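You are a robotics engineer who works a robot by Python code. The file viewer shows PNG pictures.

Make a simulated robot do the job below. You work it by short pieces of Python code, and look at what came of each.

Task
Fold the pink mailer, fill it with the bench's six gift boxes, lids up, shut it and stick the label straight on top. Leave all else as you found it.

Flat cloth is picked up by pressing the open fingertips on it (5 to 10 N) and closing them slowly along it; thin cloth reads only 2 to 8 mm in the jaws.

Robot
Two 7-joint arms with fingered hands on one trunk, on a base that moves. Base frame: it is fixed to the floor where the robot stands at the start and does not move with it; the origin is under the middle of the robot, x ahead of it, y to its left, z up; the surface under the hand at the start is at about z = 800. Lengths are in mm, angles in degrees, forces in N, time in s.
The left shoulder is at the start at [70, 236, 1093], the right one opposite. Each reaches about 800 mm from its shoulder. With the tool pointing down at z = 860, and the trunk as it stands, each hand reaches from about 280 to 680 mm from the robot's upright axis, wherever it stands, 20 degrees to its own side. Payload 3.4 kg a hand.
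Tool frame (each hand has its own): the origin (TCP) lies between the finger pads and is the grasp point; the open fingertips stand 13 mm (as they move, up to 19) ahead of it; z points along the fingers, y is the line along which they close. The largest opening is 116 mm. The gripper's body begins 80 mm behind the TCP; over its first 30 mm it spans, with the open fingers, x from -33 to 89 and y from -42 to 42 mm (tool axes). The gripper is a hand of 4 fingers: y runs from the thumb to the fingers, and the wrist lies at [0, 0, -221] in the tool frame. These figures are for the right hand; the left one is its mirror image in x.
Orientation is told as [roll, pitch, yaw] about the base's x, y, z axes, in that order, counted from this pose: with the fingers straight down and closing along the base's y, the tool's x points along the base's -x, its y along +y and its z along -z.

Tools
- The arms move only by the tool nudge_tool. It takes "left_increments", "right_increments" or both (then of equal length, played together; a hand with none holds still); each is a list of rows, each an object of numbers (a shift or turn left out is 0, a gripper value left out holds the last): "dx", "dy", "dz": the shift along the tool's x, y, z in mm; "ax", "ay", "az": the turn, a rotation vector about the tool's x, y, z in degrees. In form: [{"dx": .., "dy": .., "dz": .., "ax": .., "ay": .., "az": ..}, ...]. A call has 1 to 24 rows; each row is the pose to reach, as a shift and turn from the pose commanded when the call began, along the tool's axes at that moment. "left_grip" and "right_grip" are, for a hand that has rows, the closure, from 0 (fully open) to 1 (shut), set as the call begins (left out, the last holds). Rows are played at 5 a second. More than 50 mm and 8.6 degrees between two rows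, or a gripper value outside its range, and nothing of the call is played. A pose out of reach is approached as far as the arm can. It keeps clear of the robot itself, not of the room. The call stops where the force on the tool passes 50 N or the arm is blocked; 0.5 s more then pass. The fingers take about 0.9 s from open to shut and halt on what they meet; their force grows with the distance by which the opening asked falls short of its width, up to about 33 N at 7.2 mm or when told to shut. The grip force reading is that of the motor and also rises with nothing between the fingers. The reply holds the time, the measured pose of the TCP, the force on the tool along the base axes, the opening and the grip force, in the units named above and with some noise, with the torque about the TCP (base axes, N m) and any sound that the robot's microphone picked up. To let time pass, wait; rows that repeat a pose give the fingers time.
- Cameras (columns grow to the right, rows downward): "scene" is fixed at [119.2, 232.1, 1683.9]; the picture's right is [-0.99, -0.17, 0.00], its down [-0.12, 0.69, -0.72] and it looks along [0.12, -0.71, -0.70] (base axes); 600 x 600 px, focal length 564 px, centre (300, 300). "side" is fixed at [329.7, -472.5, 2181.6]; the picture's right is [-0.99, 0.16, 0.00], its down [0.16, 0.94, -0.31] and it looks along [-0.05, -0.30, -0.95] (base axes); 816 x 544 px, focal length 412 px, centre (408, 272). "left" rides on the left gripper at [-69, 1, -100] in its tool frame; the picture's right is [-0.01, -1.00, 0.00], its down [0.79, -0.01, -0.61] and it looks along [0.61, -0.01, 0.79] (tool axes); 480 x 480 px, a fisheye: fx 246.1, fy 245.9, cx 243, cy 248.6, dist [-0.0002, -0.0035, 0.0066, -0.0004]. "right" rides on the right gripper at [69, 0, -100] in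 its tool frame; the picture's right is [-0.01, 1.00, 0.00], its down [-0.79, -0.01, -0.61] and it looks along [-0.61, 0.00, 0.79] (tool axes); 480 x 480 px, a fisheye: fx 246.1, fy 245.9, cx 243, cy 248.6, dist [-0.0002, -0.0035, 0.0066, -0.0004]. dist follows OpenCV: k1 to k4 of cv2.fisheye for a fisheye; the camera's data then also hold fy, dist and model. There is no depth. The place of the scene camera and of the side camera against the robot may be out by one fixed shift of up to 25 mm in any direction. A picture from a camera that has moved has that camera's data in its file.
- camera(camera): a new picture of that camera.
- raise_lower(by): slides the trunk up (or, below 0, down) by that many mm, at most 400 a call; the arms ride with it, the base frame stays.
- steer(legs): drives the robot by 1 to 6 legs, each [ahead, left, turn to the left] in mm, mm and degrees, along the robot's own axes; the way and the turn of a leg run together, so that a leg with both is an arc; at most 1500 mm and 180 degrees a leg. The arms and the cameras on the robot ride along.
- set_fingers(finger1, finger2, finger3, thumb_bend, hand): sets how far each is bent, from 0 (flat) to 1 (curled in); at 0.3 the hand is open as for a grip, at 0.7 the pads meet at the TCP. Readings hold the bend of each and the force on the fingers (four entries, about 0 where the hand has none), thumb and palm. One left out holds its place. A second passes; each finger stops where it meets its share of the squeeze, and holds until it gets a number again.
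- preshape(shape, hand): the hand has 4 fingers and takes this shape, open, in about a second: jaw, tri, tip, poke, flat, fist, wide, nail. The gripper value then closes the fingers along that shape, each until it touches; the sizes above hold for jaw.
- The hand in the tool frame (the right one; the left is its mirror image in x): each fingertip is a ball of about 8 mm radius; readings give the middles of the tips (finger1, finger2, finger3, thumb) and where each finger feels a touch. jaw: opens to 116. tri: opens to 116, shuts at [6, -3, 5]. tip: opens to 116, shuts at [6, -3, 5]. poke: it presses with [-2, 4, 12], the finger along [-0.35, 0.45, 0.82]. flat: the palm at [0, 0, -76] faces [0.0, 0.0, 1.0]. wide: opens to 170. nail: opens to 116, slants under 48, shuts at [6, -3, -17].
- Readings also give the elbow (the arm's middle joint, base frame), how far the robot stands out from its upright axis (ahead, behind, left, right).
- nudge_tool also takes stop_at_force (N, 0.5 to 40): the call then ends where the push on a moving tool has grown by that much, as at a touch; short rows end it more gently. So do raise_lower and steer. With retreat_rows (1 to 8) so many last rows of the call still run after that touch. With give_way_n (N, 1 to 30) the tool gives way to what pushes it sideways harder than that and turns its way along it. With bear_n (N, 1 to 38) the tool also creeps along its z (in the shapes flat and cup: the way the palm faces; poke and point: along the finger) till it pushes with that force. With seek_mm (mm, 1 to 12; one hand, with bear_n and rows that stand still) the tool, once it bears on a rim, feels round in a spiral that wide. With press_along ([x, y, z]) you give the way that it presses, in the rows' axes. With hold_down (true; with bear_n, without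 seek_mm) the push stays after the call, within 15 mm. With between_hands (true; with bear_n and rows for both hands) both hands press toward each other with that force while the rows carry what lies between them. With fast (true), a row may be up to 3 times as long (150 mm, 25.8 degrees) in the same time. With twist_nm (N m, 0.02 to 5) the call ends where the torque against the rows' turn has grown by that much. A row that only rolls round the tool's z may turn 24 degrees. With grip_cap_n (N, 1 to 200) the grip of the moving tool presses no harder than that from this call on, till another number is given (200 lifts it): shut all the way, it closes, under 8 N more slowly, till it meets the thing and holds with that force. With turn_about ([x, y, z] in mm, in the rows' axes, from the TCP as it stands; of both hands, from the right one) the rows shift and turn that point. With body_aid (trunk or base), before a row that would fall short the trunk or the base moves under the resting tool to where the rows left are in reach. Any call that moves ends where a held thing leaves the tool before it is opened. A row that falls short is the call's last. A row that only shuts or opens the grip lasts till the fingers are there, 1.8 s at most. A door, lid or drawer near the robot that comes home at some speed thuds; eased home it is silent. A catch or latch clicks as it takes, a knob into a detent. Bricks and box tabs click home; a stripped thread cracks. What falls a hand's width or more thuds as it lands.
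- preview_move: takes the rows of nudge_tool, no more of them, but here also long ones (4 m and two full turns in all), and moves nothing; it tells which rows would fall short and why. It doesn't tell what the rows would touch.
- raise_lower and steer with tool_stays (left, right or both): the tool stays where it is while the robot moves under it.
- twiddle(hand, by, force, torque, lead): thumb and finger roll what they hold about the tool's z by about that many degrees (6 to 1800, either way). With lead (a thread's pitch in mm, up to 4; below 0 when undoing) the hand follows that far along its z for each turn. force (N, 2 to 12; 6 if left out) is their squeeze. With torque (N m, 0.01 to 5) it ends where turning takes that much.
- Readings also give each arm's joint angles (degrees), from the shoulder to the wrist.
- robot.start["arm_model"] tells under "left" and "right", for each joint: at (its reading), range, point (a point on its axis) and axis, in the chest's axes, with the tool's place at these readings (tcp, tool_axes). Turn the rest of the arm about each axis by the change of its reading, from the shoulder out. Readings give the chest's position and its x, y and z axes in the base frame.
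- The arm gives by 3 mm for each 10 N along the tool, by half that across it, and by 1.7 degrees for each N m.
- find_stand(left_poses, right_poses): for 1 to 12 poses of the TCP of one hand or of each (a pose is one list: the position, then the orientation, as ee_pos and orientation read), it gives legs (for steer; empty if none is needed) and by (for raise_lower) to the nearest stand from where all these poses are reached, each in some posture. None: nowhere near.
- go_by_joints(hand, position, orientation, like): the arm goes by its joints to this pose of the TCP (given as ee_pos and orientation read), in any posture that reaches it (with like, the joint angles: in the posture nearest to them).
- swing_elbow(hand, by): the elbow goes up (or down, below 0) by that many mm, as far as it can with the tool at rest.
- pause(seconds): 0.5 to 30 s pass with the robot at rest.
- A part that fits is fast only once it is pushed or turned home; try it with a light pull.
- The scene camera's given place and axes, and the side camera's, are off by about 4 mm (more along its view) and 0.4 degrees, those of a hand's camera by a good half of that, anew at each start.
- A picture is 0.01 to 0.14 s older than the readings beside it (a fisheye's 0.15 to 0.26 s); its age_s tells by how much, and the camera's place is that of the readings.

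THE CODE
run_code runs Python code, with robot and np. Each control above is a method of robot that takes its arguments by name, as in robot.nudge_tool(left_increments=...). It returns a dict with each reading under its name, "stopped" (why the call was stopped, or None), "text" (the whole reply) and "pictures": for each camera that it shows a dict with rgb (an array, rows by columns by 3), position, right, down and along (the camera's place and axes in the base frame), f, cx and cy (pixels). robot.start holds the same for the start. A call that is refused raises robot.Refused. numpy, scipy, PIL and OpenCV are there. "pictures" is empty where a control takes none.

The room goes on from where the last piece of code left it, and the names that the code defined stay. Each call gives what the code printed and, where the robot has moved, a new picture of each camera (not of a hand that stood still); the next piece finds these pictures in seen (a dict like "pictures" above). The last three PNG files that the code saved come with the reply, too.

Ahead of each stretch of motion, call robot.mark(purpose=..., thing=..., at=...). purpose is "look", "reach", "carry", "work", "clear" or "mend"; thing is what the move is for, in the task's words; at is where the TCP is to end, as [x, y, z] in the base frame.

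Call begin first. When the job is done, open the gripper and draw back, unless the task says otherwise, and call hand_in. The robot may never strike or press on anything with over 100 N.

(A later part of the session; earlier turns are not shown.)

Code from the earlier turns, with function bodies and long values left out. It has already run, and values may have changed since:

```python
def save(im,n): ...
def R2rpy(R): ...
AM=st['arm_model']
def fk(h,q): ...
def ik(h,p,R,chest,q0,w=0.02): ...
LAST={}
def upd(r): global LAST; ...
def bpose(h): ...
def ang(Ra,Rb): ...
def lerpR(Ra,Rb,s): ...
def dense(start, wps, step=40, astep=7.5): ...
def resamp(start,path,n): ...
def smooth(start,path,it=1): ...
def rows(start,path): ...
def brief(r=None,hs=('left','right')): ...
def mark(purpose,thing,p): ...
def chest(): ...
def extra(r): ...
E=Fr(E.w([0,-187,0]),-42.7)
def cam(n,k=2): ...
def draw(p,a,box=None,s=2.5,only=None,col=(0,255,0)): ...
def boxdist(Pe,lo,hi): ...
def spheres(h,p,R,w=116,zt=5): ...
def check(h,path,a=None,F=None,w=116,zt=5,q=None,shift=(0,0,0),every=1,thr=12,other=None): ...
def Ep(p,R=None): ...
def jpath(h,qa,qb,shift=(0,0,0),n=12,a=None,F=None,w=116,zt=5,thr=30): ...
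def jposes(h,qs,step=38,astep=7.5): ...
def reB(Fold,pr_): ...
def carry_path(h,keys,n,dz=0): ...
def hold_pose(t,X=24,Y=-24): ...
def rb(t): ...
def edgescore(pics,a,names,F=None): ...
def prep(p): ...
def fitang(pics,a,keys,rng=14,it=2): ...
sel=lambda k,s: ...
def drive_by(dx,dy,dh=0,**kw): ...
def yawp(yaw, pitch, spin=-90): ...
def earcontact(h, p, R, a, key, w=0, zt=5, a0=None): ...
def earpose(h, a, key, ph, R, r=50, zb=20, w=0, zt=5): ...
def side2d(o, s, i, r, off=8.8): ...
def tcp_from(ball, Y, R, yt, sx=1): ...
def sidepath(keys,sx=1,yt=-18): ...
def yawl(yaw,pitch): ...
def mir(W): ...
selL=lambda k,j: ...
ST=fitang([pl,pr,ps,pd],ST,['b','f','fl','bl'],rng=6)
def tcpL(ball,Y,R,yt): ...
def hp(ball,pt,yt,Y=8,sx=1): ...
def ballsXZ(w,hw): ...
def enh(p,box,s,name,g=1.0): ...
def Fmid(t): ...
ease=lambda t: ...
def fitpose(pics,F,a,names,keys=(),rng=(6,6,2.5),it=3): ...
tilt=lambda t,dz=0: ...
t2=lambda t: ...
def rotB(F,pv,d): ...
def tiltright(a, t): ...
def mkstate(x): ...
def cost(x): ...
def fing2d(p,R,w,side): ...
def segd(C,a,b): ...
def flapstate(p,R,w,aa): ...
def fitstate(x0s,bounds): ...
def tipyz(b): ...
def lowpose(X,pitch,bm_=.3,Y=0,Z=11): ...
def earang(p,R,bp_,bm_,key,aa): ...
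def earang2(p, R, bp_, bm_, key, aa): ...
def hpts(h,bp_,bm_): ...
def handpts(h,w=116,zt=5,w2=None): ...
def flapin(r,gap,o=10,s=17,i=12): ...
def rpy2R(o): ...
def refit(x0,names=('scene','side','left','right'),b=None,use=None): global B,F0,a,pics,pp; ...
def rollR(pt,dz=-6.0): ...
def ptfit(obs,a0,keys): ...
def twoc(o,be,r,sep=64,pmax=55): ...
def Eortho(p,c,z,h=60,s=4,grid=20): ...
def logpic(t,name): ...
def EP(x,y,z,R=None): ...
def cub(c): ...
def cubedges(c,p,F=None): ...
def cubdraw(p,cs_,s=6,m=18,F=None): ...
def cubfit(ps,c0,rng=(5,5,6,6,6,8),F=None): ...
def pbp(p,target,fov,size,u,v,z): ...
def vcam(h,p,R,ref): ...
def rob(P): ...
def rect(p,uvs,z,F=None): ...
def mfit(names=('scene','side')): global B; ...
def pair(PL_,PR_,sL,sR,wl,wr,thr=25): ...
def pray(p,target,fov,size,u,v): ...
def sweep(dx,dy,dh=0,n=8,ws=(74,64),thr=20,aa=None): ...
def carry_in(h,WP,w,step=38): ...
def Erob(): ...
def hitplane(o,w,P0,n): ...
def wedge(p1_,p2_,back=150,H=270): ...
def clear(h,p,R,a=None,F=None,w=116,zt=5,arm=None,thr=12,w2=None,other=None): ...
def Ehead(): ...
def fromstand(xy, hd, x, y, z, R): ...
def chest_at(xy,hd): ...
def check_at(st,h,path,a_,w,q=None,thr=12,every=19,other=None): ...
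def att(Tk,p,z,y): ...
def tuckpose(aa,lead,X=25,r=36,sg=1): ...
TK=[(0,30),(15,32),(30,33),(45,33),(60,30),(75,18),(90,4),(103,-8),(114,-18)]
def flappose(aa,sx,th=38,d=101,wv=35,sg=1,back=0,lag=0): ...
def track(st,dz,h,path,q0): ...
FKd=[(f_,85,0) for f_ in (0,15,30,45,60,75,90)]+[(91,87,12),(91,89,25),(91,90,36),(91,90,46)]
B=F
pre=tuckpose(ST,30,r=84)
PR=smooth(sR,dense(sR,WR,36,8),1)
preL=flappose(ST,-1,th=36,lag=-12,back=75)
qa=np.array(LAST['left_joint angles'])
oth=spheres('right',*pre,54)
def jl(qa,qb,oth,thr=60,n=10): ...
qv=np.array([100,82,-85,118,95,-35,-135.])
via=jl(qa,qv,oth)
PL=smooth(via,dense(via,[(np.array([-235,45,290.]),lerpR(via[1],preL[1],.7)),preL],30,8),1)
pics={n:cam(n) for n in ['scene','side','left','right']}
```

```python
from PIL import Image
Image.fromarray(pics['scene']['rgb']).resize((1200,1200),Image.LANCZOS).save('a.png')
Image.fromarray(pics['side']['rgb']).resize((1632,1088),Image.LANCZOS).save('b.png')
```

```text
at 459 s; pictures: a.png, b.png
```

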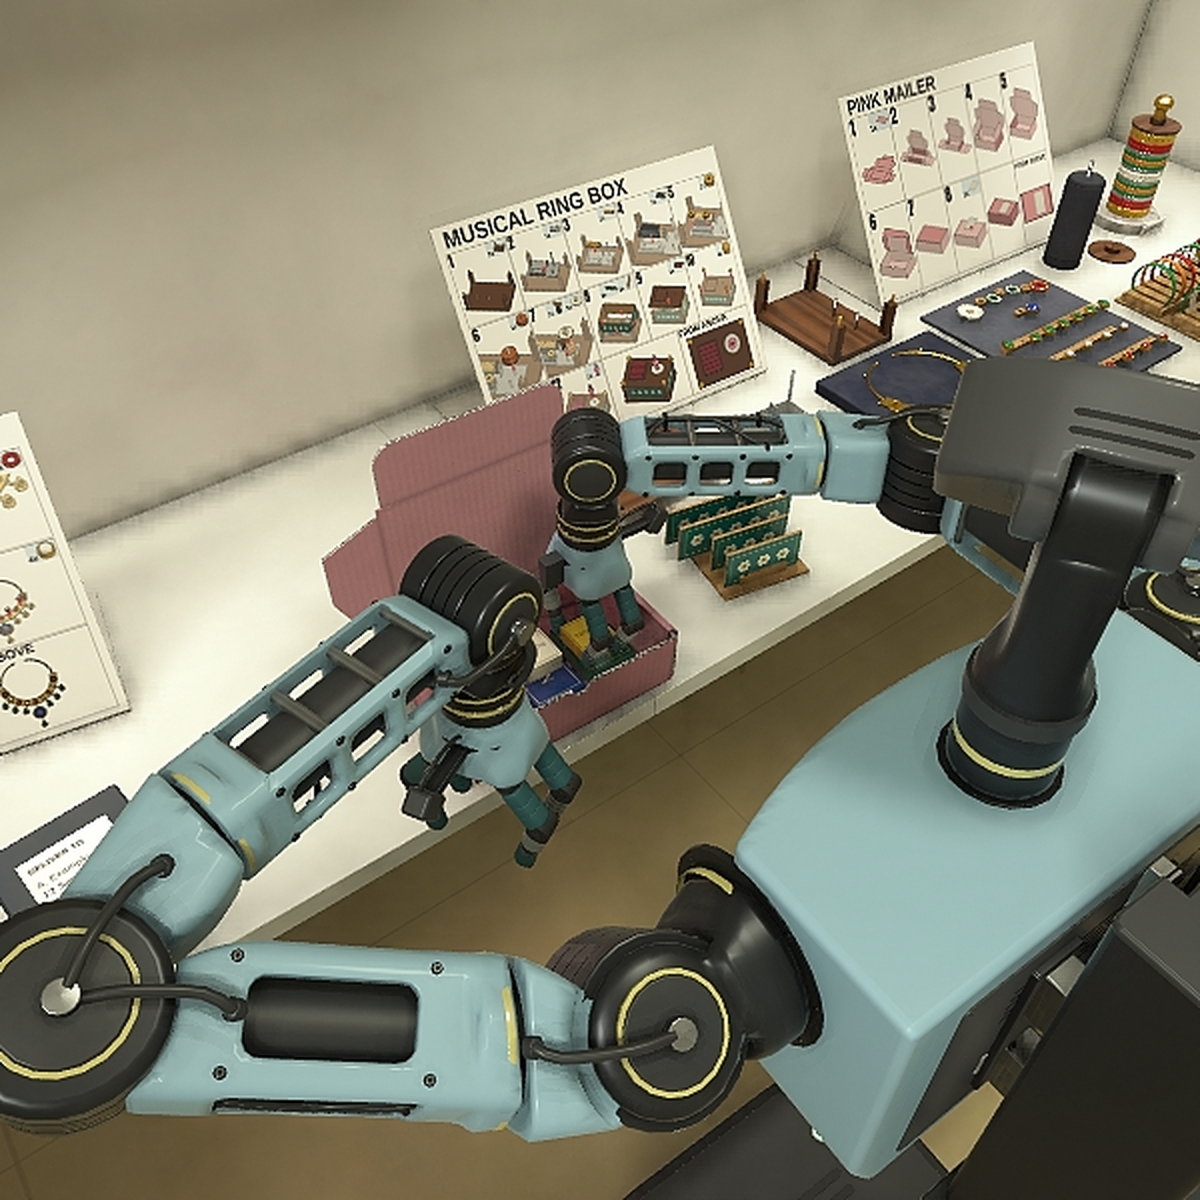

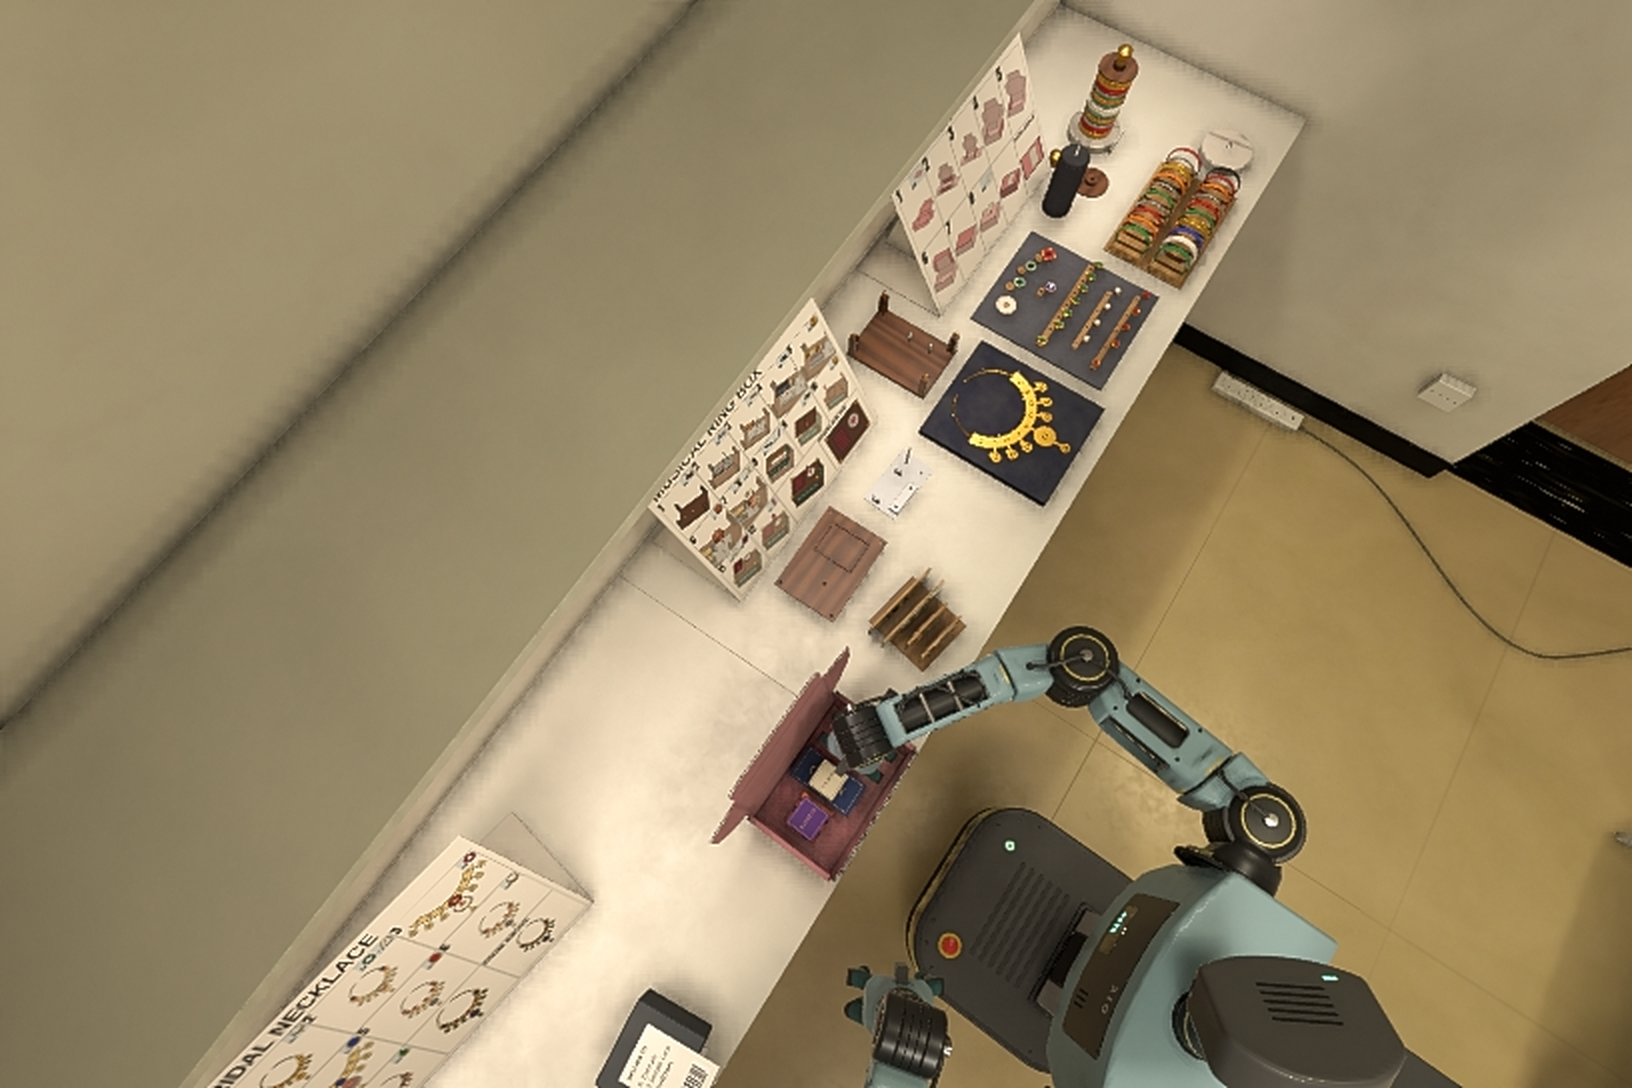

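```python
qa=np.array(LAST['left_joint angles']); print(qa)
cp,cR=chest()
for q0 in ([100,82,-85,118,95,-35,-135],[90,40,-80,100,100,-70,-120],[90,40,-80,100,100,-70,60]):
    q,e,pts=ik('left',B.w(preL[0]),B.R@preL[1],(cp,cR),q0); print(q.round(),round(e,1),E.l(pts[3]).round())
print(preL[1].round(2))
print(AM['left']['range'])
# whole left path for closing
PLf=[flappose(dict(ST,dl=f,b=b,lid=l),-1,th=36,lag=lg) for (f,b,l),lg in zip(FKd,[-12,-12,-12,-12,-8,-4,0,0,0,0,0])]
q=ik('left',B.w(preL[0]),B.R@preL[1],(cp,cR),[100,82,-85,118,95,-35,-135])[0]
for p,R in PLf:
    q,e,pts=ik('left',B.w(p),B.R@R,(cp,cR),q); print(p.round(),R[:,2].round(2),R[:,0].round(2),q.round(),round(e,1),E.l(pts[3]).round())
```

```text
[ 126.4   64.3 -105.   138.7  -66.5   90.7  102.5]
[ 101.   44.  -83.   64.  120.  -84. -151.] 0.0 [-351. -139.  330.]
[  94.   43.  -72.   64.  112.  -88. -149.] 0.0 [-348. -134.  312.]
[  89.   41.  -62.   64.  106.  -92. -148.] 0.0 [-343. -130.  297.]
[[ 0.8  0.1  0.6]
 [ 0.1 -1.   0.1]
 [ 0.6 -0.1 -0.8]]
[[-66.0, 170.0], [-23.0, 147.0], [-147.0, 147.0], [2.0, 144.0], [-164.0, 164.0], [-115.0, 115.0], [-172.0, 172.0]]
[-143.   88.  175.] [ 0.6  0.1 -0.8] [0.8 0.1 0.6] [  95.   41.  -85.   67.  118.  -75. -149.] 0.0 [-339. -128.  308.]
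[-141.   78.  176.] [ 0.5  0.3 -0.8] [0.8 0.3 0.6] [  97.   47.  -88.   82.  109.  -66. -126.] 0.0 [-365. -148.  314.]
[-137.   69.  177.] [ 0.4  0.4 -0.8] [0.7 0.5 0.6] [ 101.   50.  -91.   94.   98.  -62. -101.] 0.0 [-375. -158.  323.]
[-131.   61.  177.] [ 0.3  0.5 -0.8] [0.6 0.6 0.5] [104.  49. -94. 101.  86. -64. -76.] 0.0 [-371. -156.  333.]
[-123.   56.  178.] [ 0.2  0.5 -0.8] [0.4 0.8 0.5] [105.  46. -95. 102.  81. -69. -57.] 0.0 [-359. -148.  340.]
[-114.   52.  178.] [ 0.1  0.5 -0.8] [0.2 0.8 0.5] [107.  42. -96. 102.  78. -73. -40.] 0.0 [-344. -138.  347.]
[-105.   51.  178.] [ 0.   0.5 -0.9] [0.  0.9 0.5] [107.  37. -96. 101.  76. -78. -24.] 0.0 [-324. -127.  353.]
[-104.   23.  168.] [-0.   0.7 -0.7] [-0.   0.7  0.7] [106.  43. -99. 120.  56. -77.  -7.] 0.0 [-349. -140.  341.]
[-104.   -3.  151.] [-0.   0.9 -0.5] [-0.   0.5  0.9] [ 101.   46. -106.  133.   29.  -82.    8.] 0.0 [-359. -143.  318.]
[-104.  -19.  133.] [-0.   0.9 -0.3] [-0.   0.3  0.9] [  95.   44. -114.  137.    6.  -90.   18.] 0.0 [-353. -137.  294.]
[-104.  -28.  116.] [-0.   1.  -0.1] [-0.   0.1  1. ] [  90.   40. -122.  135.  -13.  -97.   24.] 0.0 [-340. -128.  270.]
at 459 s; pictures: none, as the robot has not moved
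```

```python
from scipy.optimize import minimize
qb=np.array([101,44,-83,64,120,-84,-151.])
def pathB(qa,qv,n=8):
    P_=[];Rs=[];El=[]
    for s in np.linspace(0,1,n+1):
        p,R,pts=fk('left',qa+(qv-qa)*s); P_.append(B.l(cR@p+cp)); Rs.append(B.R.T@cR@R); El.append(pts@cR.T+cp)
    return np.array(P_),Rs,El
def devof(P_):
    e=(P_[-1]-P_[0]); L_=np.linalg.norm(e); e=e/L_; t=np.clip((P_-P_[0])@e,0,L_); return np.linalg.norm(P_-P_[0]-t[:,None]*e,axis=1).max()
def cost(qv):
    P_,Rs,El=pathB(qa,qv,6); P2,Rs2,El2=pathB(qv,qb,4)
    L=np.linalg.norm(np.diff(P_,axis=0),axis=1).sum()+np.linalg.norm(np.diff(P2,axis=0),axis=1).sum()
    A=np.vstack([P_,P2])
    c=L+0.5*(np.abs(qv-qa).sum()+np.abs(qb-qv).sum())+10*max(0,devof(P_)-150)+10*max(0,devof(P2)-150)
    c+=5*np.maximum(0,A[:,0]+110).sum()+5*np.maximum(0,150-A[:,2]).sum()+20*max(0,qv[5]+18)
    return c
rg=np.array(AM['left']['range']); best=[]
for x0 in ([100,82,-85,118,95,-35,-135],[110,80,-90,110,-20,-20,0],[110,70,-90,110,20,-20,-40]):
    s=minimize(cost,x0,method='Powell',bounds=[(a+12,b-12) for a,b in rg],options=dict(maxfev=900,xtol=1,ftol=1e-3)); best.append(s.x)
    P_,_,_=pathB(qa,s.x); P2,_,_=pathB(s.x,qb)
    print(s.x.round(),round(s.fun),devof(P_).round(),devof(P2).round()); print(P_.round().tolist()); print(P2.round().tolist())
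```

```text
[133.  81. -93. 119. 151. -63. -31.] 2739 159.0 39.0
[[-175.0, -213.0, 160.0], [-79.0, -261.0, 214.0], [-13.0, -263.0, 324.0], [-2.0, -212.0, 442.0], [-41.0, -129.0, 514.0], [-95.0, -56.0, 518.0], [-131.0, -30.0, 472.0], [-136.0, -67.0, 423.0], [-130.0, -157.0, 410.0]]
[[-130.0, -157.0, 410.0], [-140.0, -120.0, 403.0], [-149.0, -84.0, 391.0], [-158.0, -49.0, 376.0], [-165.0, -17.0, 357.0], [-172.0, 13.0, 334.0], [-178.0, 39.0, 307.0], [-183.0, 61.0, 276.0], [-187.0, 78.0, 241.0]]
[ 82. 102. -98. 121. -56. -18. 102.] 1454 135.0 147.0
[[-175.0, -213.0, 160.0], [-137.0, -194.0, 155.0], [-111.0, -164.0, 162.0], [-104.0, -124.0, 175.0], [-120.0, -78.0, 188.0], [-160.0, -32.0, 199.0], [-222.0, 5.0, 205.0], [-302.0, 26.0, 206.0], [-393.0, 26.0, 207.0]]
[[-393.0, 26.0, 207.0], [-437.0, 67.0, 235.0], [-477.0, 99.0, 243.0], [-499.0, 122.0, 231.0], [-492.0, 136.0, 207.0], [-450.0, 141.0, 183.0], [-376.0, 135.0, 174.0], [-282.0, 115.0, 192.0], [-187.0, 78.0, 241.0]]
[ 73.  84. -93. 105. -73. -24. 108.] 1509 148.0 151.0
[[-175.0, -213.0, 160.0], [-133.0, -179.0, 155.0], [-105.0, -135.0, 159.0], [-96.0, -83.0, 167.0], [-111.0, -28.0, 175.0], [-147.0, 23.0, 180.0], [-203.0, 64.0, 182.0], [-274.0, 90.0, 180.0], [-352.0, 97.0, 179.0]]
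[[-352.0, 97.0, 179.0], [-399.0, 132.0, 219.0], [-446.0, 156.0, 234.0], [-477.0, 168.0, 225.0], [-478.0, 170.0, 198.0], [-441.0, 164.0, 171.0], [-370.0, 148.0, 162.0], [-278.0, 121.0, 183.0], [-187.0, 78.0, 241.0]]
at 459 s; pictures: none, as the robot has not moved
```

```python
sL=bpose('left')
way=[(np.array([-205,-90,225.]),lerpR(sL[1],preL[1],0.5)),preL]+PLf
r=robot.preview_move(left_increments=rows(sL,way)); print(r['text'])
q=qa.copy()
for p,R in way:
    q,e,pts=ik('left',B.w(p),B.R@R,(cp,cR),q); print(p.round(),q.round(),round(e,1),E.l(pts[3]).round())
```

```text
left hand would fall short: row 12, 13 (row 12: joint 5, 7 at its end (1 is at the shoulder); short by 20.0 mm and 10.0 degrees; another posture of the arm reaches the last pose; with body_aid the robot looks for a place from which the rows are in reach)
left fingertips at the last pose, as now bent (base frame): [[325.0, -448.0, 898.0], [329.0, -451.0, 936.0], [380.0, -398.0, 935.0], [377.0, -395.0, 898.0]]
[-205.  -90.  225.] [ 123.   67. -101.  112.  -63.   87.   65.] 0.0 [-427. -236.  355.]
[-186.   77.  235.] [106.  44. -93.  64. -54.  81.  27.] 0.0 [-352. -144.  346.]
[-143.   88.  175.] [100.  41. -95.  67. -55.  72.  28.] 0.0 [-339. -130.  325.]
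[-141.   78.  176.] [105.  47. -99.  82. -64.  62.  52.] 0.0 [-364. -151.  335.]
[-137.   69.  177.] [ 110.   49. -103.   94.  -76.   57.   78.] 0.0 [-373. -162.  348.]
[-131.   61.  177.] [ 114.   48. -107.  101.  -89.   58.  105.] 0.0 [-367. -162.  362.]
[-123.   56.  178.] [ 116.   44. -108.  102.  -93.   62.  124.] 0.0 [-355. -155.  373.]
[-114.   52.  178.] [ 117.   40. -109.  102.  -96.   66.  141.] 0.0 [-338. -147.  382.]
[-105.   51.  178.] [ 118.   35. -109.  101.  -97.   70.  158.] 0.0 [-317. -137.  390.]
[-104.   23.  168.] [  97.   44.  -91.  120. -127.   82.  170.] 0.0 [-350. -136.  314.]
[-104.   -3.  151.] [  69.   46.  -75.  133. -161.   91.  170.] 0.0 [-359. -153.  218.]
[-104.  -19.  133.] [  70.   50.  -79.  137. -162.   87.  170.] 37.6 [-374. -164.  226.]
[-104.  -28.  116.] [  73.   53.  -83.  138. -162.   84.  170.] 70.8 [-383. -170.  234.]
at 459 s; pictures: scene, side
```

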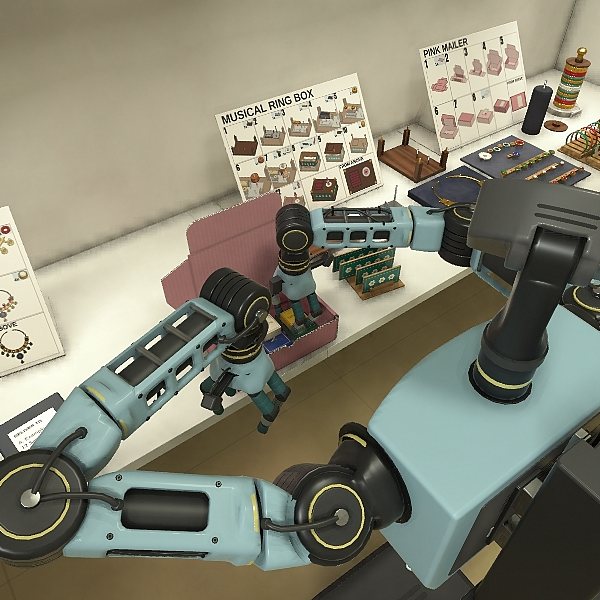

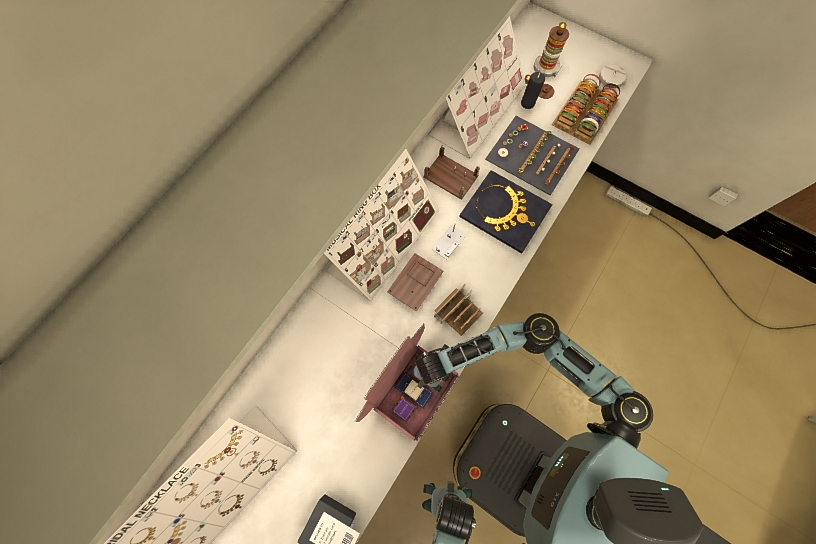

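```python
def fkB(h,q):
    p,R,pts=fk(h,np.array(q,float)); return B.l(cR@p+cp),B.R.T@cR@R,pts@cR.T+cp
for q in ([112,62,-100,128,-65,32,80],[100,75,-95,122,-65,32,75],[95,72,-95,122,-65,32,75],[103,55,-90,105,115,-38,-125],[95,68,-90,108,115,-38,-125],[92,66,-90,104,118,-40,-130]):
    p,R,pts=fkB('left',q); print(q,p.round(),R[:,2].round(2),R[:,0].round(2),'el',E.l(pts[3]).round(),'wr',B.l(pts[5]).round())
print(np.round([p[0] for p in PR]).tolist()); print([p[1][:,2].round(2).tolist() for p in PR])
```

```text
[112, 62, -100, 128, -65, 32, 80] [ -4. -96. 243.] [ 0.8  0.3 -0.5] [0.5 0.2 0.9] el [-413. -206.  340.] wr [-186. -154.  354.]
[100, 75, -95, 122, -65, 32, 75] [-107.  -24.  217.] [ 0.8  0.5 -0.5] [0.3 0.3 0.9] el [-444. -252.  301.] wr [-276. -125.  318.]
[95, 72, -95, 122, -65, 32, 75] [-86. -39. 179.] [ 0.8  0.4 -0.5] [0.3 0.4 0.8] el [-438. -238.  294.] wr [-259. -121.  290.]
[103, 55, -90, 105, 115, -38, -125] [-44.  31. 272.] [ 0.8  0.4 -0.5] [ 0.5 -0.1  0.8] el [-392. -175.  327.] wr [-215.  -63.  377.]
[95, 68, -90, 108, 115, -38, -125] [-134.   35.  206.] [ 0.7  0.5 -0.5] [0.5 0.1 0.8] el [-429. -221.  298.] wr [-291.  -71.  320.]
[92, 66, -90, 104, 118, -40, -130] [-137.   40.  179.] [ 0.7  0.4 -0.6] [0.5 0.2 0.8] el [-424. -212.  292.] wr [-295.  -56.  301.]
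[[65.0, 3.0, 59.0], [64.0, 3.0, 85.0], [61.0, 2.0, 116.0], [58.0, 3.0, 148.0], [54.0, 7.0, 178.0], [49.0, 12.0, 206.0], [44.0, 17.0, 234.0], [39.0, 27.0, 261.0], [32.0, 46.0, 287.0], [27.0, 70.0, 303.0], [25.0, 97.0, 303.0]]
[[0.0, -0.0, -1.0], [0.0, -0.0, -1.0], [0.0, 0.03, -1.0], [0.0, 0.07, -1.0], [0.0, 0.13, -0.99], [0.0, 0.19, -0.98], [0.0, 0.25, -0.97], [0.0, 0.31, -0.95], [0.0, 0.37, -0.93], [0.0, 0.42, -0.91], [0.0, 0.42, -0.91]]
at 459 s; pictures: none, as the robot has not moved
```

```python
def Rzx(z,x):
    z=np.array(z,float); z/=np.linalg.norm(z); x=np.array(x,float); x-=z*(x@z); x/=np.linalg.norm(x); return np.column_stack([x,np.cross(z,x),z])
p1=(np.array([-225,-45,235.]),Rzx([0.66,0.55,-0.5],[0.6,0.1,0.8]))
q=qa.copy(); PL1=dense(sL,[p1],30,6)
oth=spheres('right',*pre,36)
q1=check('left',PL1,ST,w=58,thr=40,other=oth)
print('---'); jl(q1,qb,oth,thr=50)
q2=ik('left',B.w([-215,20,250]),B.R@Rzx([0.68,0.45,-0.58],[0.7,0.0,0.7]),(cp,cR),[95,68,-90,108,115,-38,-125])[0]; print(q2.round())
jl(q1,q2,oth,thr=50)
print('right'); check('right',PR,ST,w=54,thr=8,every=3)
```

```text
0 [-178. -196.  167.] [127, 68, -104, 138, -69, 89, 98]  {}
1 [-183. -181.  173.] [127, 73, -104, 138, -71, 86, 94]  {}
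2 [-188. -166.  180.] [127, 77, -103, 137, -72, 83, 89]  {}
3 [-192. -151.  187.] [126, 81, -103, 137, -73, 80, 85]  {}
4 [-197. -136.  194.] [126, 84, -103, 136, -74, 76, 80]  {}
5 [-202. -120.  201.] [125, 87, -104, 134, -74, 72, 75]  {}
6 [-206. -105.  208.] [125, 90, -104, 133, -74, 67, 70]  {}
7 [-211.  -90.  214.] [124, 92, -105, 131, -72, 62, 65]  {}
8 [-216.  -75.  221.] [123, 93, -106, 129, -70, 57, 59]  {}
9 [-220.  -60.  228.] [123, 94, -108, 126, -66, 51, 52]  {}
10 [-225.  -45.  235.] [122, 94, -110, 123, -61, 46, 45]  {}
---
0.0 [-225.  -45.  235.] [ 0.7  0.6 -0.5] [-465. -337.  282.] {}
0.1 [-210.   -8.  306.] [ 0.8  0.6 -0.2] [-462. -317.  295.] {}
0.2 [-221.   36.  373.] [0.7 0.7 0. ] [-458. -296.  307.] {}
0.3 [-255.   82.  422.] [0.6 0.8 0.2] [-451. -275.  316.] {}
0.4 [-298.  127.  441.] [0.3 0.9 0.2] [-442. -254.  324.] {}
0.5 [-338.  164.  427.] [0.1 1.  0.1] [-432. -233.  330.] {}
0.6 [-358.  187.  385.] [ 0.   1.  -0.1] [-419. -212.  333.] {}
0.7 [-349.  191.  329.] [ 0.   0.9 -0.4] [-405. -193.  336.] {}
0.8 [-310.  172.  275.] [ 0.1  0.7 -0.7] [-388. -174.  336.] {}
0.9 [-251.  133.  243.] [ 0.3  0.5 -0.8] [-371. -157.  335.] {}
1.0 [-187.   78.  241.] [ 0.6  0.2 -0.8] [-352. -141.  332.] {}
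dev 254.0
[  99.   75.  -84.  102.  123.  -56. -147.]
0.0 [-225.  -45.  235.] [ 0.7  0.6 -0.5] [-465. -337.  282.] {}
0.1 [-201.  -33.  292.] [ 0.8  0.6 -0.3] [-464. -330.  288.] {}
0.2 [-200.  -13.  348.] [ 0.8  0.6 -0. ] [-463. -322.  292.] {}
0.3 [-220.   14.  390.] [0.7 0.7 0.1] [-462. -314.  296.] {}
0.4 [-251.   45.  410.] [0.6 0.8 0.2] [-460. -305.  300.] {}
0.5 [-282.   74.  405.] [0.4 0.9 0.2] [-458. -297.  302.] {}
0.6 [-304.   95.  377.] [0.3 1.  0. ] [-456. -288.  304.] {}
0.7 [-308.  103.  335.] [ 0.3  0.9 -0.2] [-453. -279.  306.] {}
0.8 [-291.   92.  292.] [ 0.4  0.9 -0.4] [-450. -270.  306.] {}
0.9 [-258.   64.  260.] [ 0.5  0.7 -0.5] [-447. -262.  306.] {}
1.0 [-215.   20.  250.] [ 0.7  0.4 -0.6] [-444. -253.  305.] {}
dev 177.0
right
0 [65.  3. 59.] [84, 17, -83, 76, 84, -94, -122]  {}
3 [ 58.   3. 148.] [93, 17, -79, 77, 86, -100, -120]  {}
6 [ 44.  17. 234.] [101, 14, -76, 77, 84, -102, -119]  {}
9 [ 27.  70. 303.] [109, 6, -77, 60, 78, -98, -127]  {}
10 [ 25.  97. 303.] [110, 0, -77, 47, 78, -95, -134]  {}
at 459 s; pictures: none, as the robot has not moved
```

```python
sL=bpose('left'); sR=bpose('right')
p1=(np.array([-225,-40,250.]),Rzx([0.72,0.6,-0.32],[0.5,0.0,0.8]))
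PL1=resamp(sL,dense(sL,[p1],30,6),len(PR))
print(max(ang(a[1],b[1]) for a,b in zip([sL]+PL1,PL1)), max(ang(a[1],b[1]) for a,b in zip([sR]+PR,PR)))
pair(PL1,PR,sL,sR,58,54)
print(robot.preview_move(left_increments=rows(sL,[sL]+PL1),right_increments=rows(sR,[sR]+PR))['text'])
mark('clear','gift box',PR[-1][0])
r=upd(robot.nudge_tool(left_increments=rows(sL,[sL]+PL1),right_increments=rows(sR,[sR]+PR),right_grip=1-54/116,left_grip=1-40/116)); extra(r); brief(r)
```

```text
6.532025046235851 3.5000000000000058
hand-hand {}
every row is in reach
left fingertips at the last pose, as now bent (base frame): [[399.0, -317.0, 1020.0], [385.0, -328.0, 1054.0], [453.0, -342.0, 1078.0], [467.0, -333.0, 1045.0]]
right fingertips at the last pose, as now bent (base frame): [[319.0, -597.0, 1088.0], [345.0, -570.0, 1088.0], [379.0, -603.0, 1110.0], [353.0, -629.0, 1110.0]]
left p [-224.2  -39.7  250.7] z [0.73, 0.6, -0.32] x [0.45, -0.07, 0.89] F [-0.3  0.8  0.2] w 40.1 gf 0.1 ff [0.0, 0.0, 0.0, 0.0, 0.0, 0.0] q [120, 98, -111, 124, -50, 36, 29]
right p [ 23.9  95.8 303.6] z [-0.0, 0.42, -0.91] x [1.0, 0.0, 0.0] F [-0.1  0.6 -0.8] w 53.5 gf 0.0 ff [0.0, 0.0, 0.1, 0.1, 0.0, 0.0] q [109, 0, -76, 48, 76, -96, -134]
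at 463 s; pictures: scene, right, left, side
```

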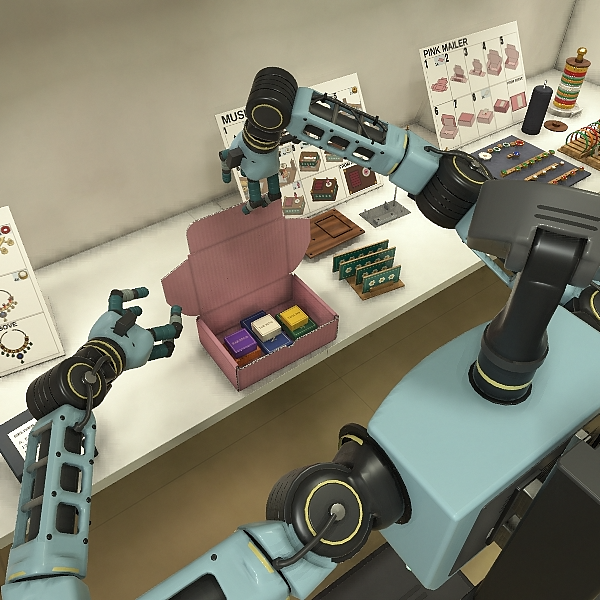

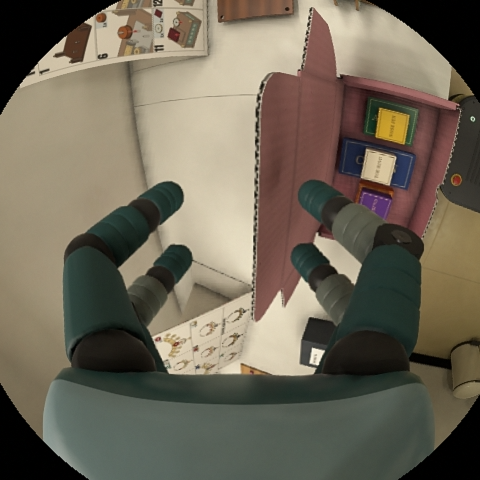

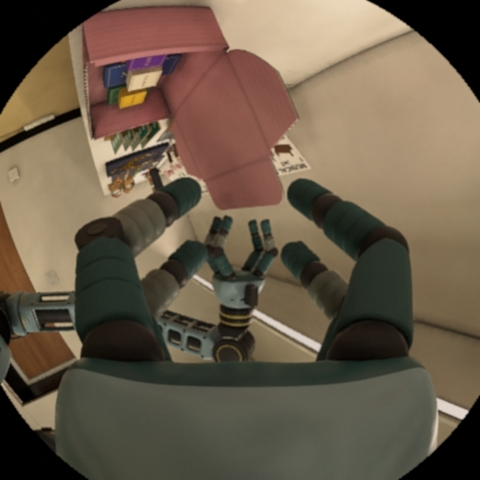

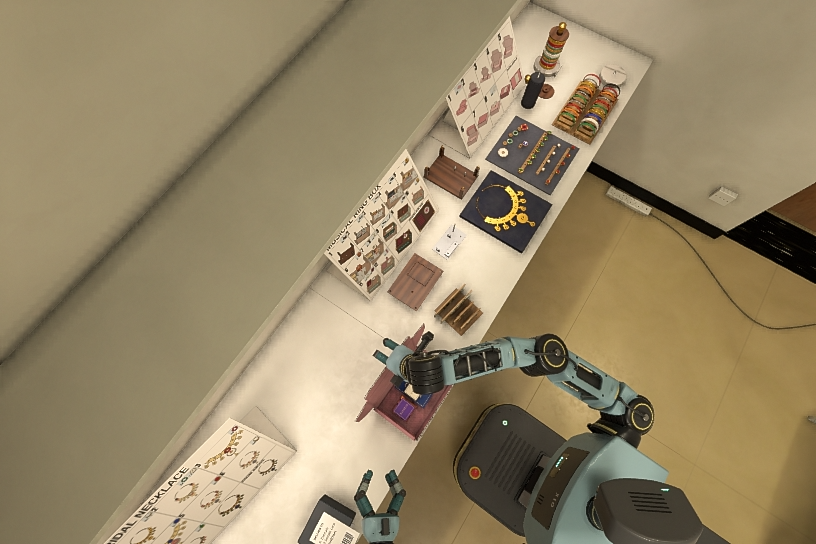

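```python
pics={n:cam(n) for n in ['scene','side','left','right']}
save(draw(pics['right'],ST,(200,0,480,340),3),'a.png'); save(draw(pics['left'],ST,(60,0,340,240),3.5),'b.png'); save(draw(pics['scene'],ST,(140,180,360,400),4),'c.png')
qa=np.array(LAST['left_joint angles']); cp,cR=chest(); oth=spheres('right',*bpose('right'),54)
for tgt in [(np.array([-215,25,255.]),Rzx([0.7,0.55,-0.45],[0.6,0.0,0.7])),(np.array([-205,45,250.]),Rzx([0.68,0.42,-0.6],[0.7,0.0,0.7])),preL]:
    q2=ik('left',B.w(tgt[0]),B.R@tgt[1],(cp,cR),[100,72,-95,105,125,-45,-145])[0]; print(q2.round())
    P_,_,_=pathB(qa,q2); print(devof(P_).round(),P_.round().tolist())
```

```text
[ 102.   80.  -92.  108.  127.  -43. -149.]
143.0 [[-227.0, -42.0, 251.0], [-220.0, -25.0, 311.0], [-236.0, 2.0, 356.0], [-265.0, 34.0, 377.0], [-293.0, 62.0, 369.0], [-305.0, 80.0, 338.0], [-295.0, 81.0, 298.0], [-262.0, 62.0, 265.0], [-215.0, 25.0, 255.0]]
[ 105.   68.  -92.   95.  126.  -56. -149.]
173.0 [[-227.0, -42.0, 251.0], [-225.0, -13.0, 317.0], [-249.0, 25.0, 366.0], [-284.0, 65.0, 385.0], [-315.0, 98.0, 373.0], [-325.0, 117.0, 335.0], [-307.0, 116.0, 289.0], [-263.0, 91.0, 255.0], [-205.0, 45.0, 250.0]]
[ 108.   44.  -96.   64.  128.  -80. -153.]
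239.0 [[-227.0, -42.0, 251.0], [-239.0, 13.0, 325.0], [-278.0, 73.0, 376.0], [-328.0, 127.0, 390.0], [-366.0, 166.0, 365.0], [-371.0, 182.0, 314.0], [-336.0, 171.0, 260.0], [-267.0, 134.0, 228.0], [-186.0, 77.0, 235.0]]
at 463 s; pictures: a.png, b.png, c.png
```

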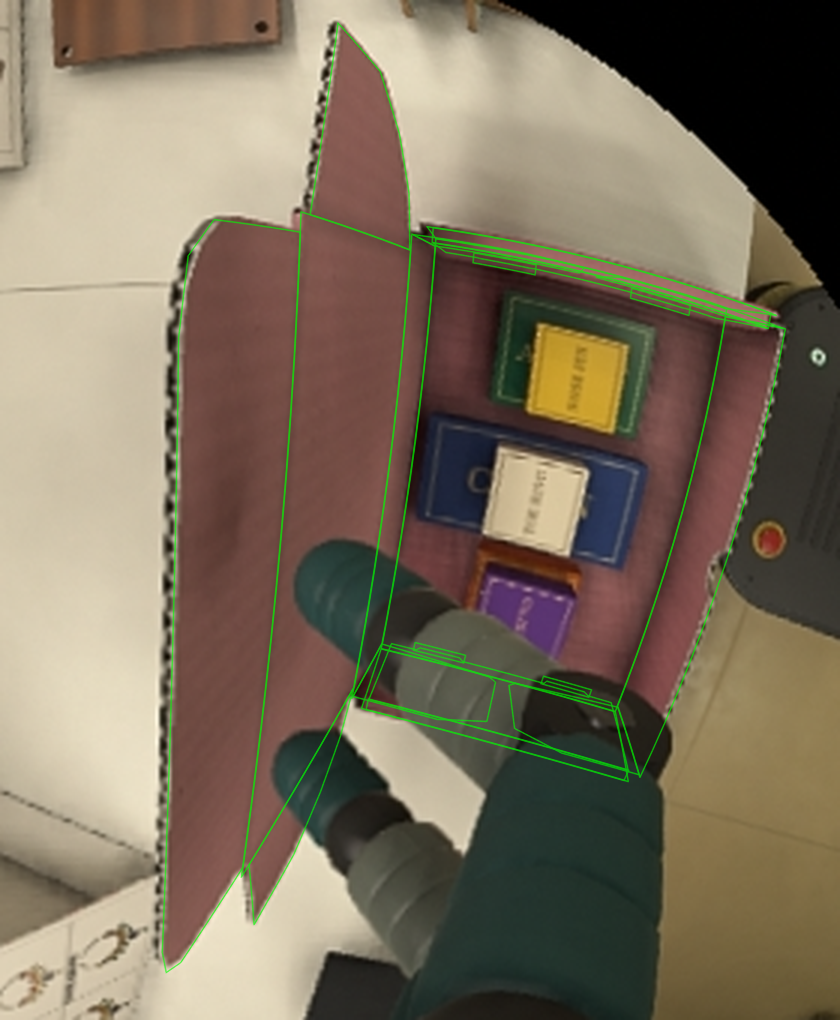

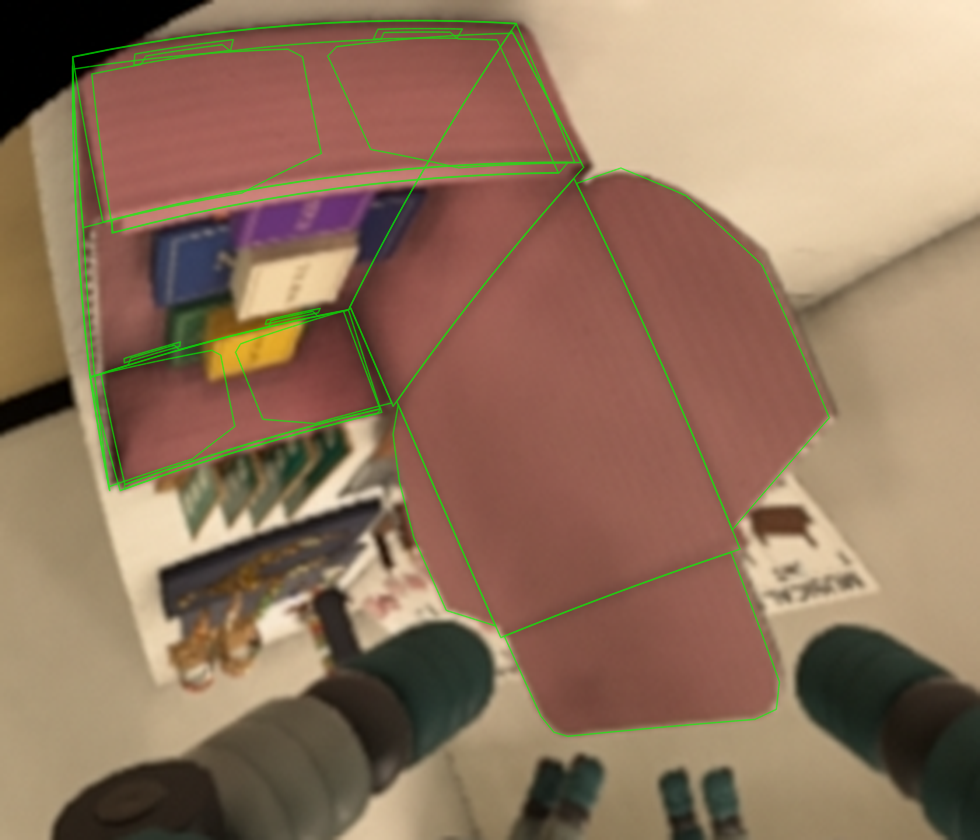

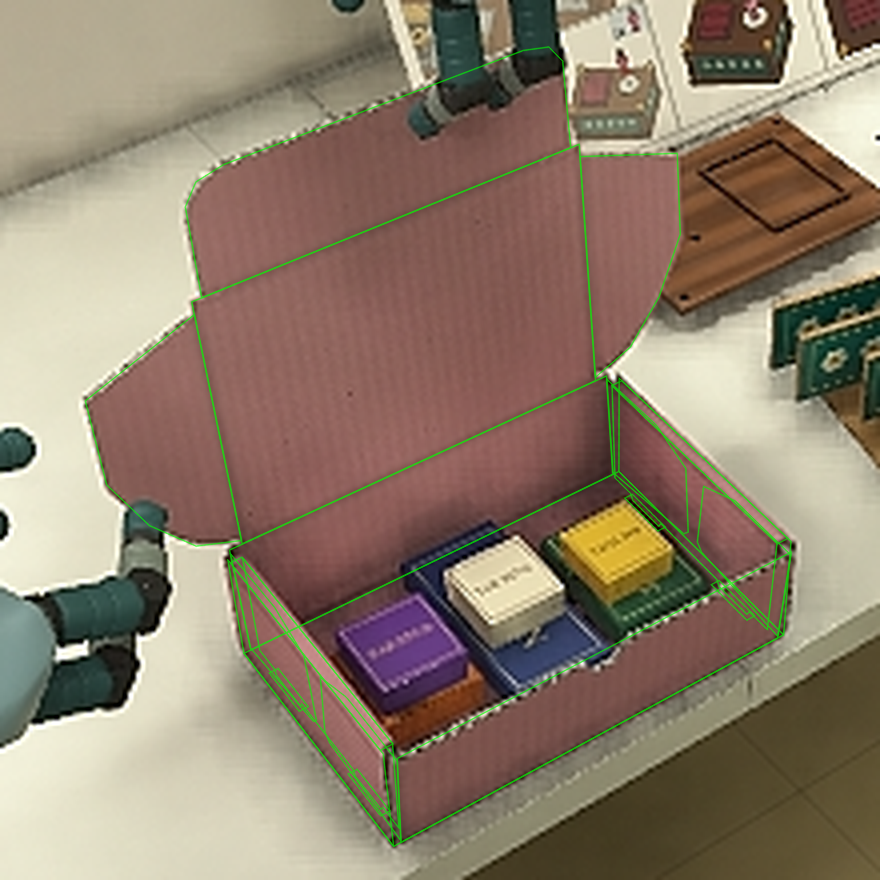

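```python
tgt=(np.array([-208,38,252.]),Rzx([0.69,0.47,-0.55],[0.68,0.0,0.7]))
q2=ik('left',B.w(tgt[0]),B.R@tgt[1],(cp,cR),[102,70,-92,100,122,-50,-145])[0]; print(q2.round())
res=[]
for s in np.linspace(0,1,11):
    p,R,pts=fkB('left',qa+(q2-qa)*s); res.append(clear('left',p,R,ST,None,40,5,pts,45,other=oth))
print(res)
if not any(res):
    mark('reach','pink mailer: left dust flap',tgt[0])
    try:
        r=upd(robot.go_by_joints(hand='left',position=B.w(tgt[0]).tolist(),orientation=list(map(float,R2rpy(B.R@tgt[1]))),like=[float(x) for x in q2])); print(r['text'][:400]); brief(r)
    except robot.Refused as e: print('refused',e)
```

```text
[ 103.   72.  -90.  100.  125.  -52. -148.]
[{}, {}, {}, {}, {}, {}, {}, {}, {}, {}, {}]
t: 466.2
left_ee_pos: [470.4, -392.4, 1051.8]
left_orientation: [-30.6, 50.0, 42.1]
left_force: [0.1, 1.0, -1.0]
left_torque: [0.01, 0.04, 0.01]
left_gripper_width: 40.1
left_finger_force: 0.2
left_shape: jaw
left_bend: [0.56, 0.56, 0.56, 0.56]
left_finger forces: [0.0, 0.2, 0.0, 0.0, 0.1, 0.0]
left_fingertips: [[-18.3, 27.8, 5.5], [19.2, 28.6, 4.0], [18.7, -28.6, 3.8], [-17.8, -27.7, 5.2]]
left_j
left p [-207.9   37.5  251.8] z [0.69, 0.47, -0.55] x [0.64, -0.04, 0.77] F [-0.8 -0.6 -1. ] w 40.1 gf 0.2 ff [0.0, 0.2, 0.0, 0.0, 0.1, 0.0] q [102, 73, -88, 100, 125, -53, -148]
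right p [ 24.   96.3 303.3] z [-0.0, 0.43, -0.9] x [1.0, 0.0, 0.0] F [-0.6 -0.1  0.5] w 53.5 gf 0.0 ff [0.1, 0.0, 0.1, 0.1, 0.1, 0.1] q [109, 0, -76, 48, 76, -96, -134]
at 466 s; pictures: scene, left, side
```

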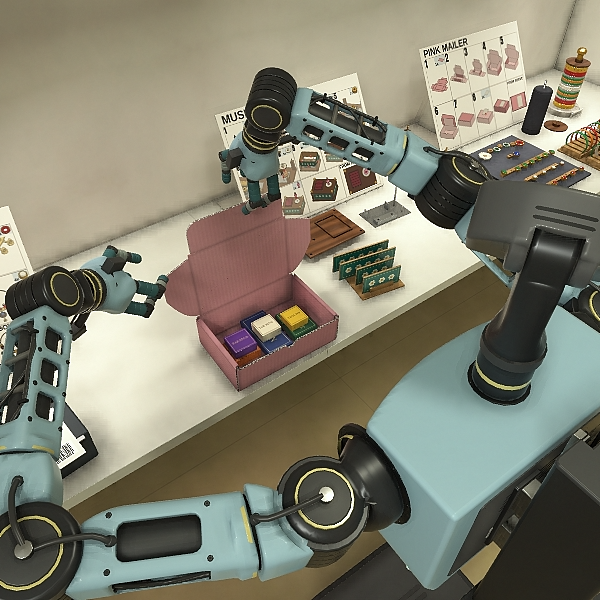

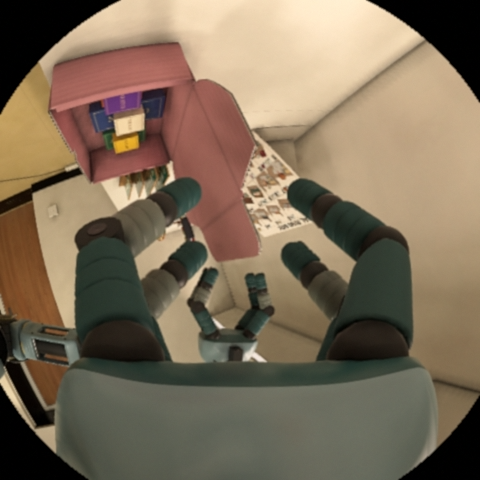

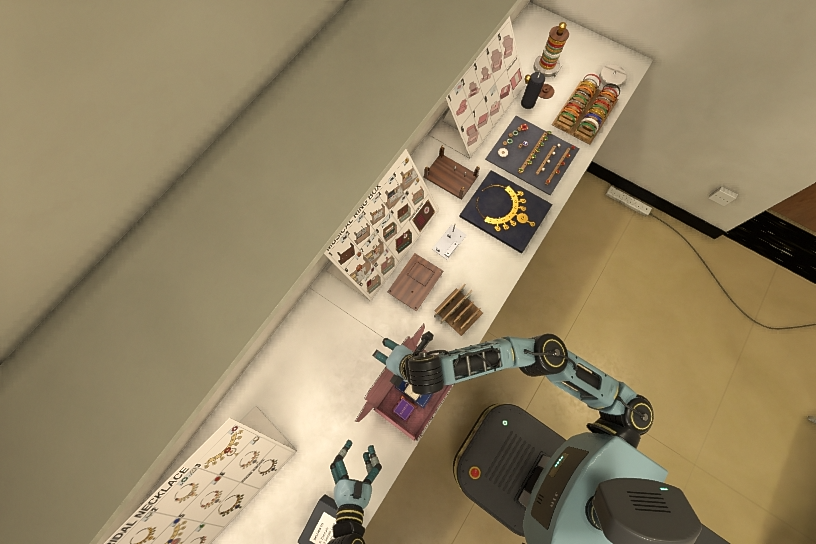

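```python
sL=bpose('left'); sR=bpose('right')
gL=flappose(ST,-1,th=36,lag=-12); gR=tuckpose(ST,30)
PL2=smooth(sL,dense(sL,[flappose(ST,-1,th=36,lag=-12,back=62),gL+(16,)],20,6),1)
PR2=resamp(sR,dense(sR,[gR],10,6),len(PL2))
check('left',PL2,ST,w=40,thr=10); print(); check('right',PR2,ST,w=36,thr=10,every=2)
pair(PL2,PR2,sL,sR,40,36)
PT=[tuckpose(dict(ST,tuck=t),l) for t,l in TK]
print(); check('right',PT,[dict(ST,tuck=t) for t,l in TK],w=3,thr=8,other=spheres('left',*gL,3))
```

```text
0 [-202.   46.  246.] [103, 67, -89, 94, 124, -58, -147]  {}
1 [-196.   54.  241.] [104, 62, -90, 88, 124, -63, -148]  {}
2 [-190.   62.  236.] [104, 56, -90, 81, 125, -69, -149]  {}
3 [-184.   71.  230.] [105, 50, -91, 74, 125, -74, -150]  {}
4 [-178.   77.  223.] [105, 44, -92, 66, 125, -80, -152]  {}
5 [-170.   81.  212.] [104, 43, -93, 66, 125, -78, -152]  {}
6 [-161.   83.  200.] [102, 42, -93, 67, 125, -76, -151]  {}
7 [-152.   85.  187.] [101, 42, -93, 67, 124, -74, -151]  {}
8 [-143.   88.  175.] [100, 41, -94, 67, 124, -72, -151]  {}

0 [ 24.  96. 298.] [108, 1, -76, 50, 76, -96, -133]  {}
2 [ 24.  95. 287.] [107, 2, -76, 52, 75, -95, -132]  {}
4 [ 25.  95. 277.] [106, 3, -76, 55, 75, -95, -131]  {}
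6 [ 25.  94. 266.] [105, 4, -77, 57, 75, -94, -129]  {}
8 [ 25.  93. 255.] [104, 5, -77, 59, 74, -94, -128]  {}
hand-hand {}

0 [ 25.  93. 255.] [104, 5, -77, 59, 74, -94, -128]  {'fing-tuck': 0, 'tip-tuck': -1}
1 [ 25.  83. 254.] [101, 15, -80, 85, 61, -88, -113]  {'fing-tuck': -1, 'tip-tuck': -1}
2 [ 25.  73. 250.] [99, 21, -85, 101, 43, -86, -100]  {'fing-tuck': -1, 'tip-tuck': -1}
3 [ 25.  64. 244.] [97, 22, -93, 110, 23, -87, -89]  {'fing-tuck': -1, 'tip-tuck': -1}
4 [ 25.  58. 236.] [95, 22, -100, 113, 6, -90, -81]  {'fing-tuck': 0, 'tip-tuck': -1}
5 [ 25.  53. 227.] [94, 21, -103, 114, 1, -91, -78]  {'fing-tuck': 3, 'tip-tuck': 0}
6 [ 25.  51. 218.] [93, 21, -104, 114, -1, -92, -77]  {'fing-tuck': 6, 'tip-tuck': 1}
7 [ 25.  51. 210.] [92, 20, -105, 113, -4, -92, -76]  {'fing-tuck': 6, 'tip-tuck': 1}
8 [ 25.  53. 203.] [91, 20, -107, 112, -6, -93, -74]  {'fing-tuck': 3, 'tip-tuck': 0}
at 466 s; pictures: none, as the robot has not moved
```

```python
mark('reach','pink mailer: tuck flap and left dust flap',gR[0])
r=upd(robot.nudge_tool(left_increments=rows(sL,PL2),right_increments=rows(sR,PR2),left_grip=1-40/116,right_grip=1-36/116)); extra(r); brief(r)
pics={n:cam(n) for n in ['scene','side','left','right']}
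save(draw(pics['right'],ST,(60,0,480,380),2.2),'a.png'); save(draw(pics['left'],ST,(40,0,440,380),2.2),'b.png')
```

```text
left p [-143.9   89.5  175.9] z [0.58, 0.14, -0.8] x [0.81, 0.05, 0.59] F [-0.1 -0.4 -0.2] w 40.1 gf 0.0 ff [0.0, 0.0, 0.0, 0.1, 0.0, 0.0] q [98, 42, -90, 67, 122, -74, -151]
right p [ 26.8  92.4 254.3] z [0.0, 0.42, -0.91] x [1.0, -0.01, 0.0] F [ 0.3 -0.1  0.2] w 36.0 gf 0.0 ff [0.1, 0.0, 0.0, 0.0, 0.0, 0.1] q [104, 5, -79, 60, 76, -93, -127]
at 469 s; pictures: scene, right, left, side, a.png, b.png
```

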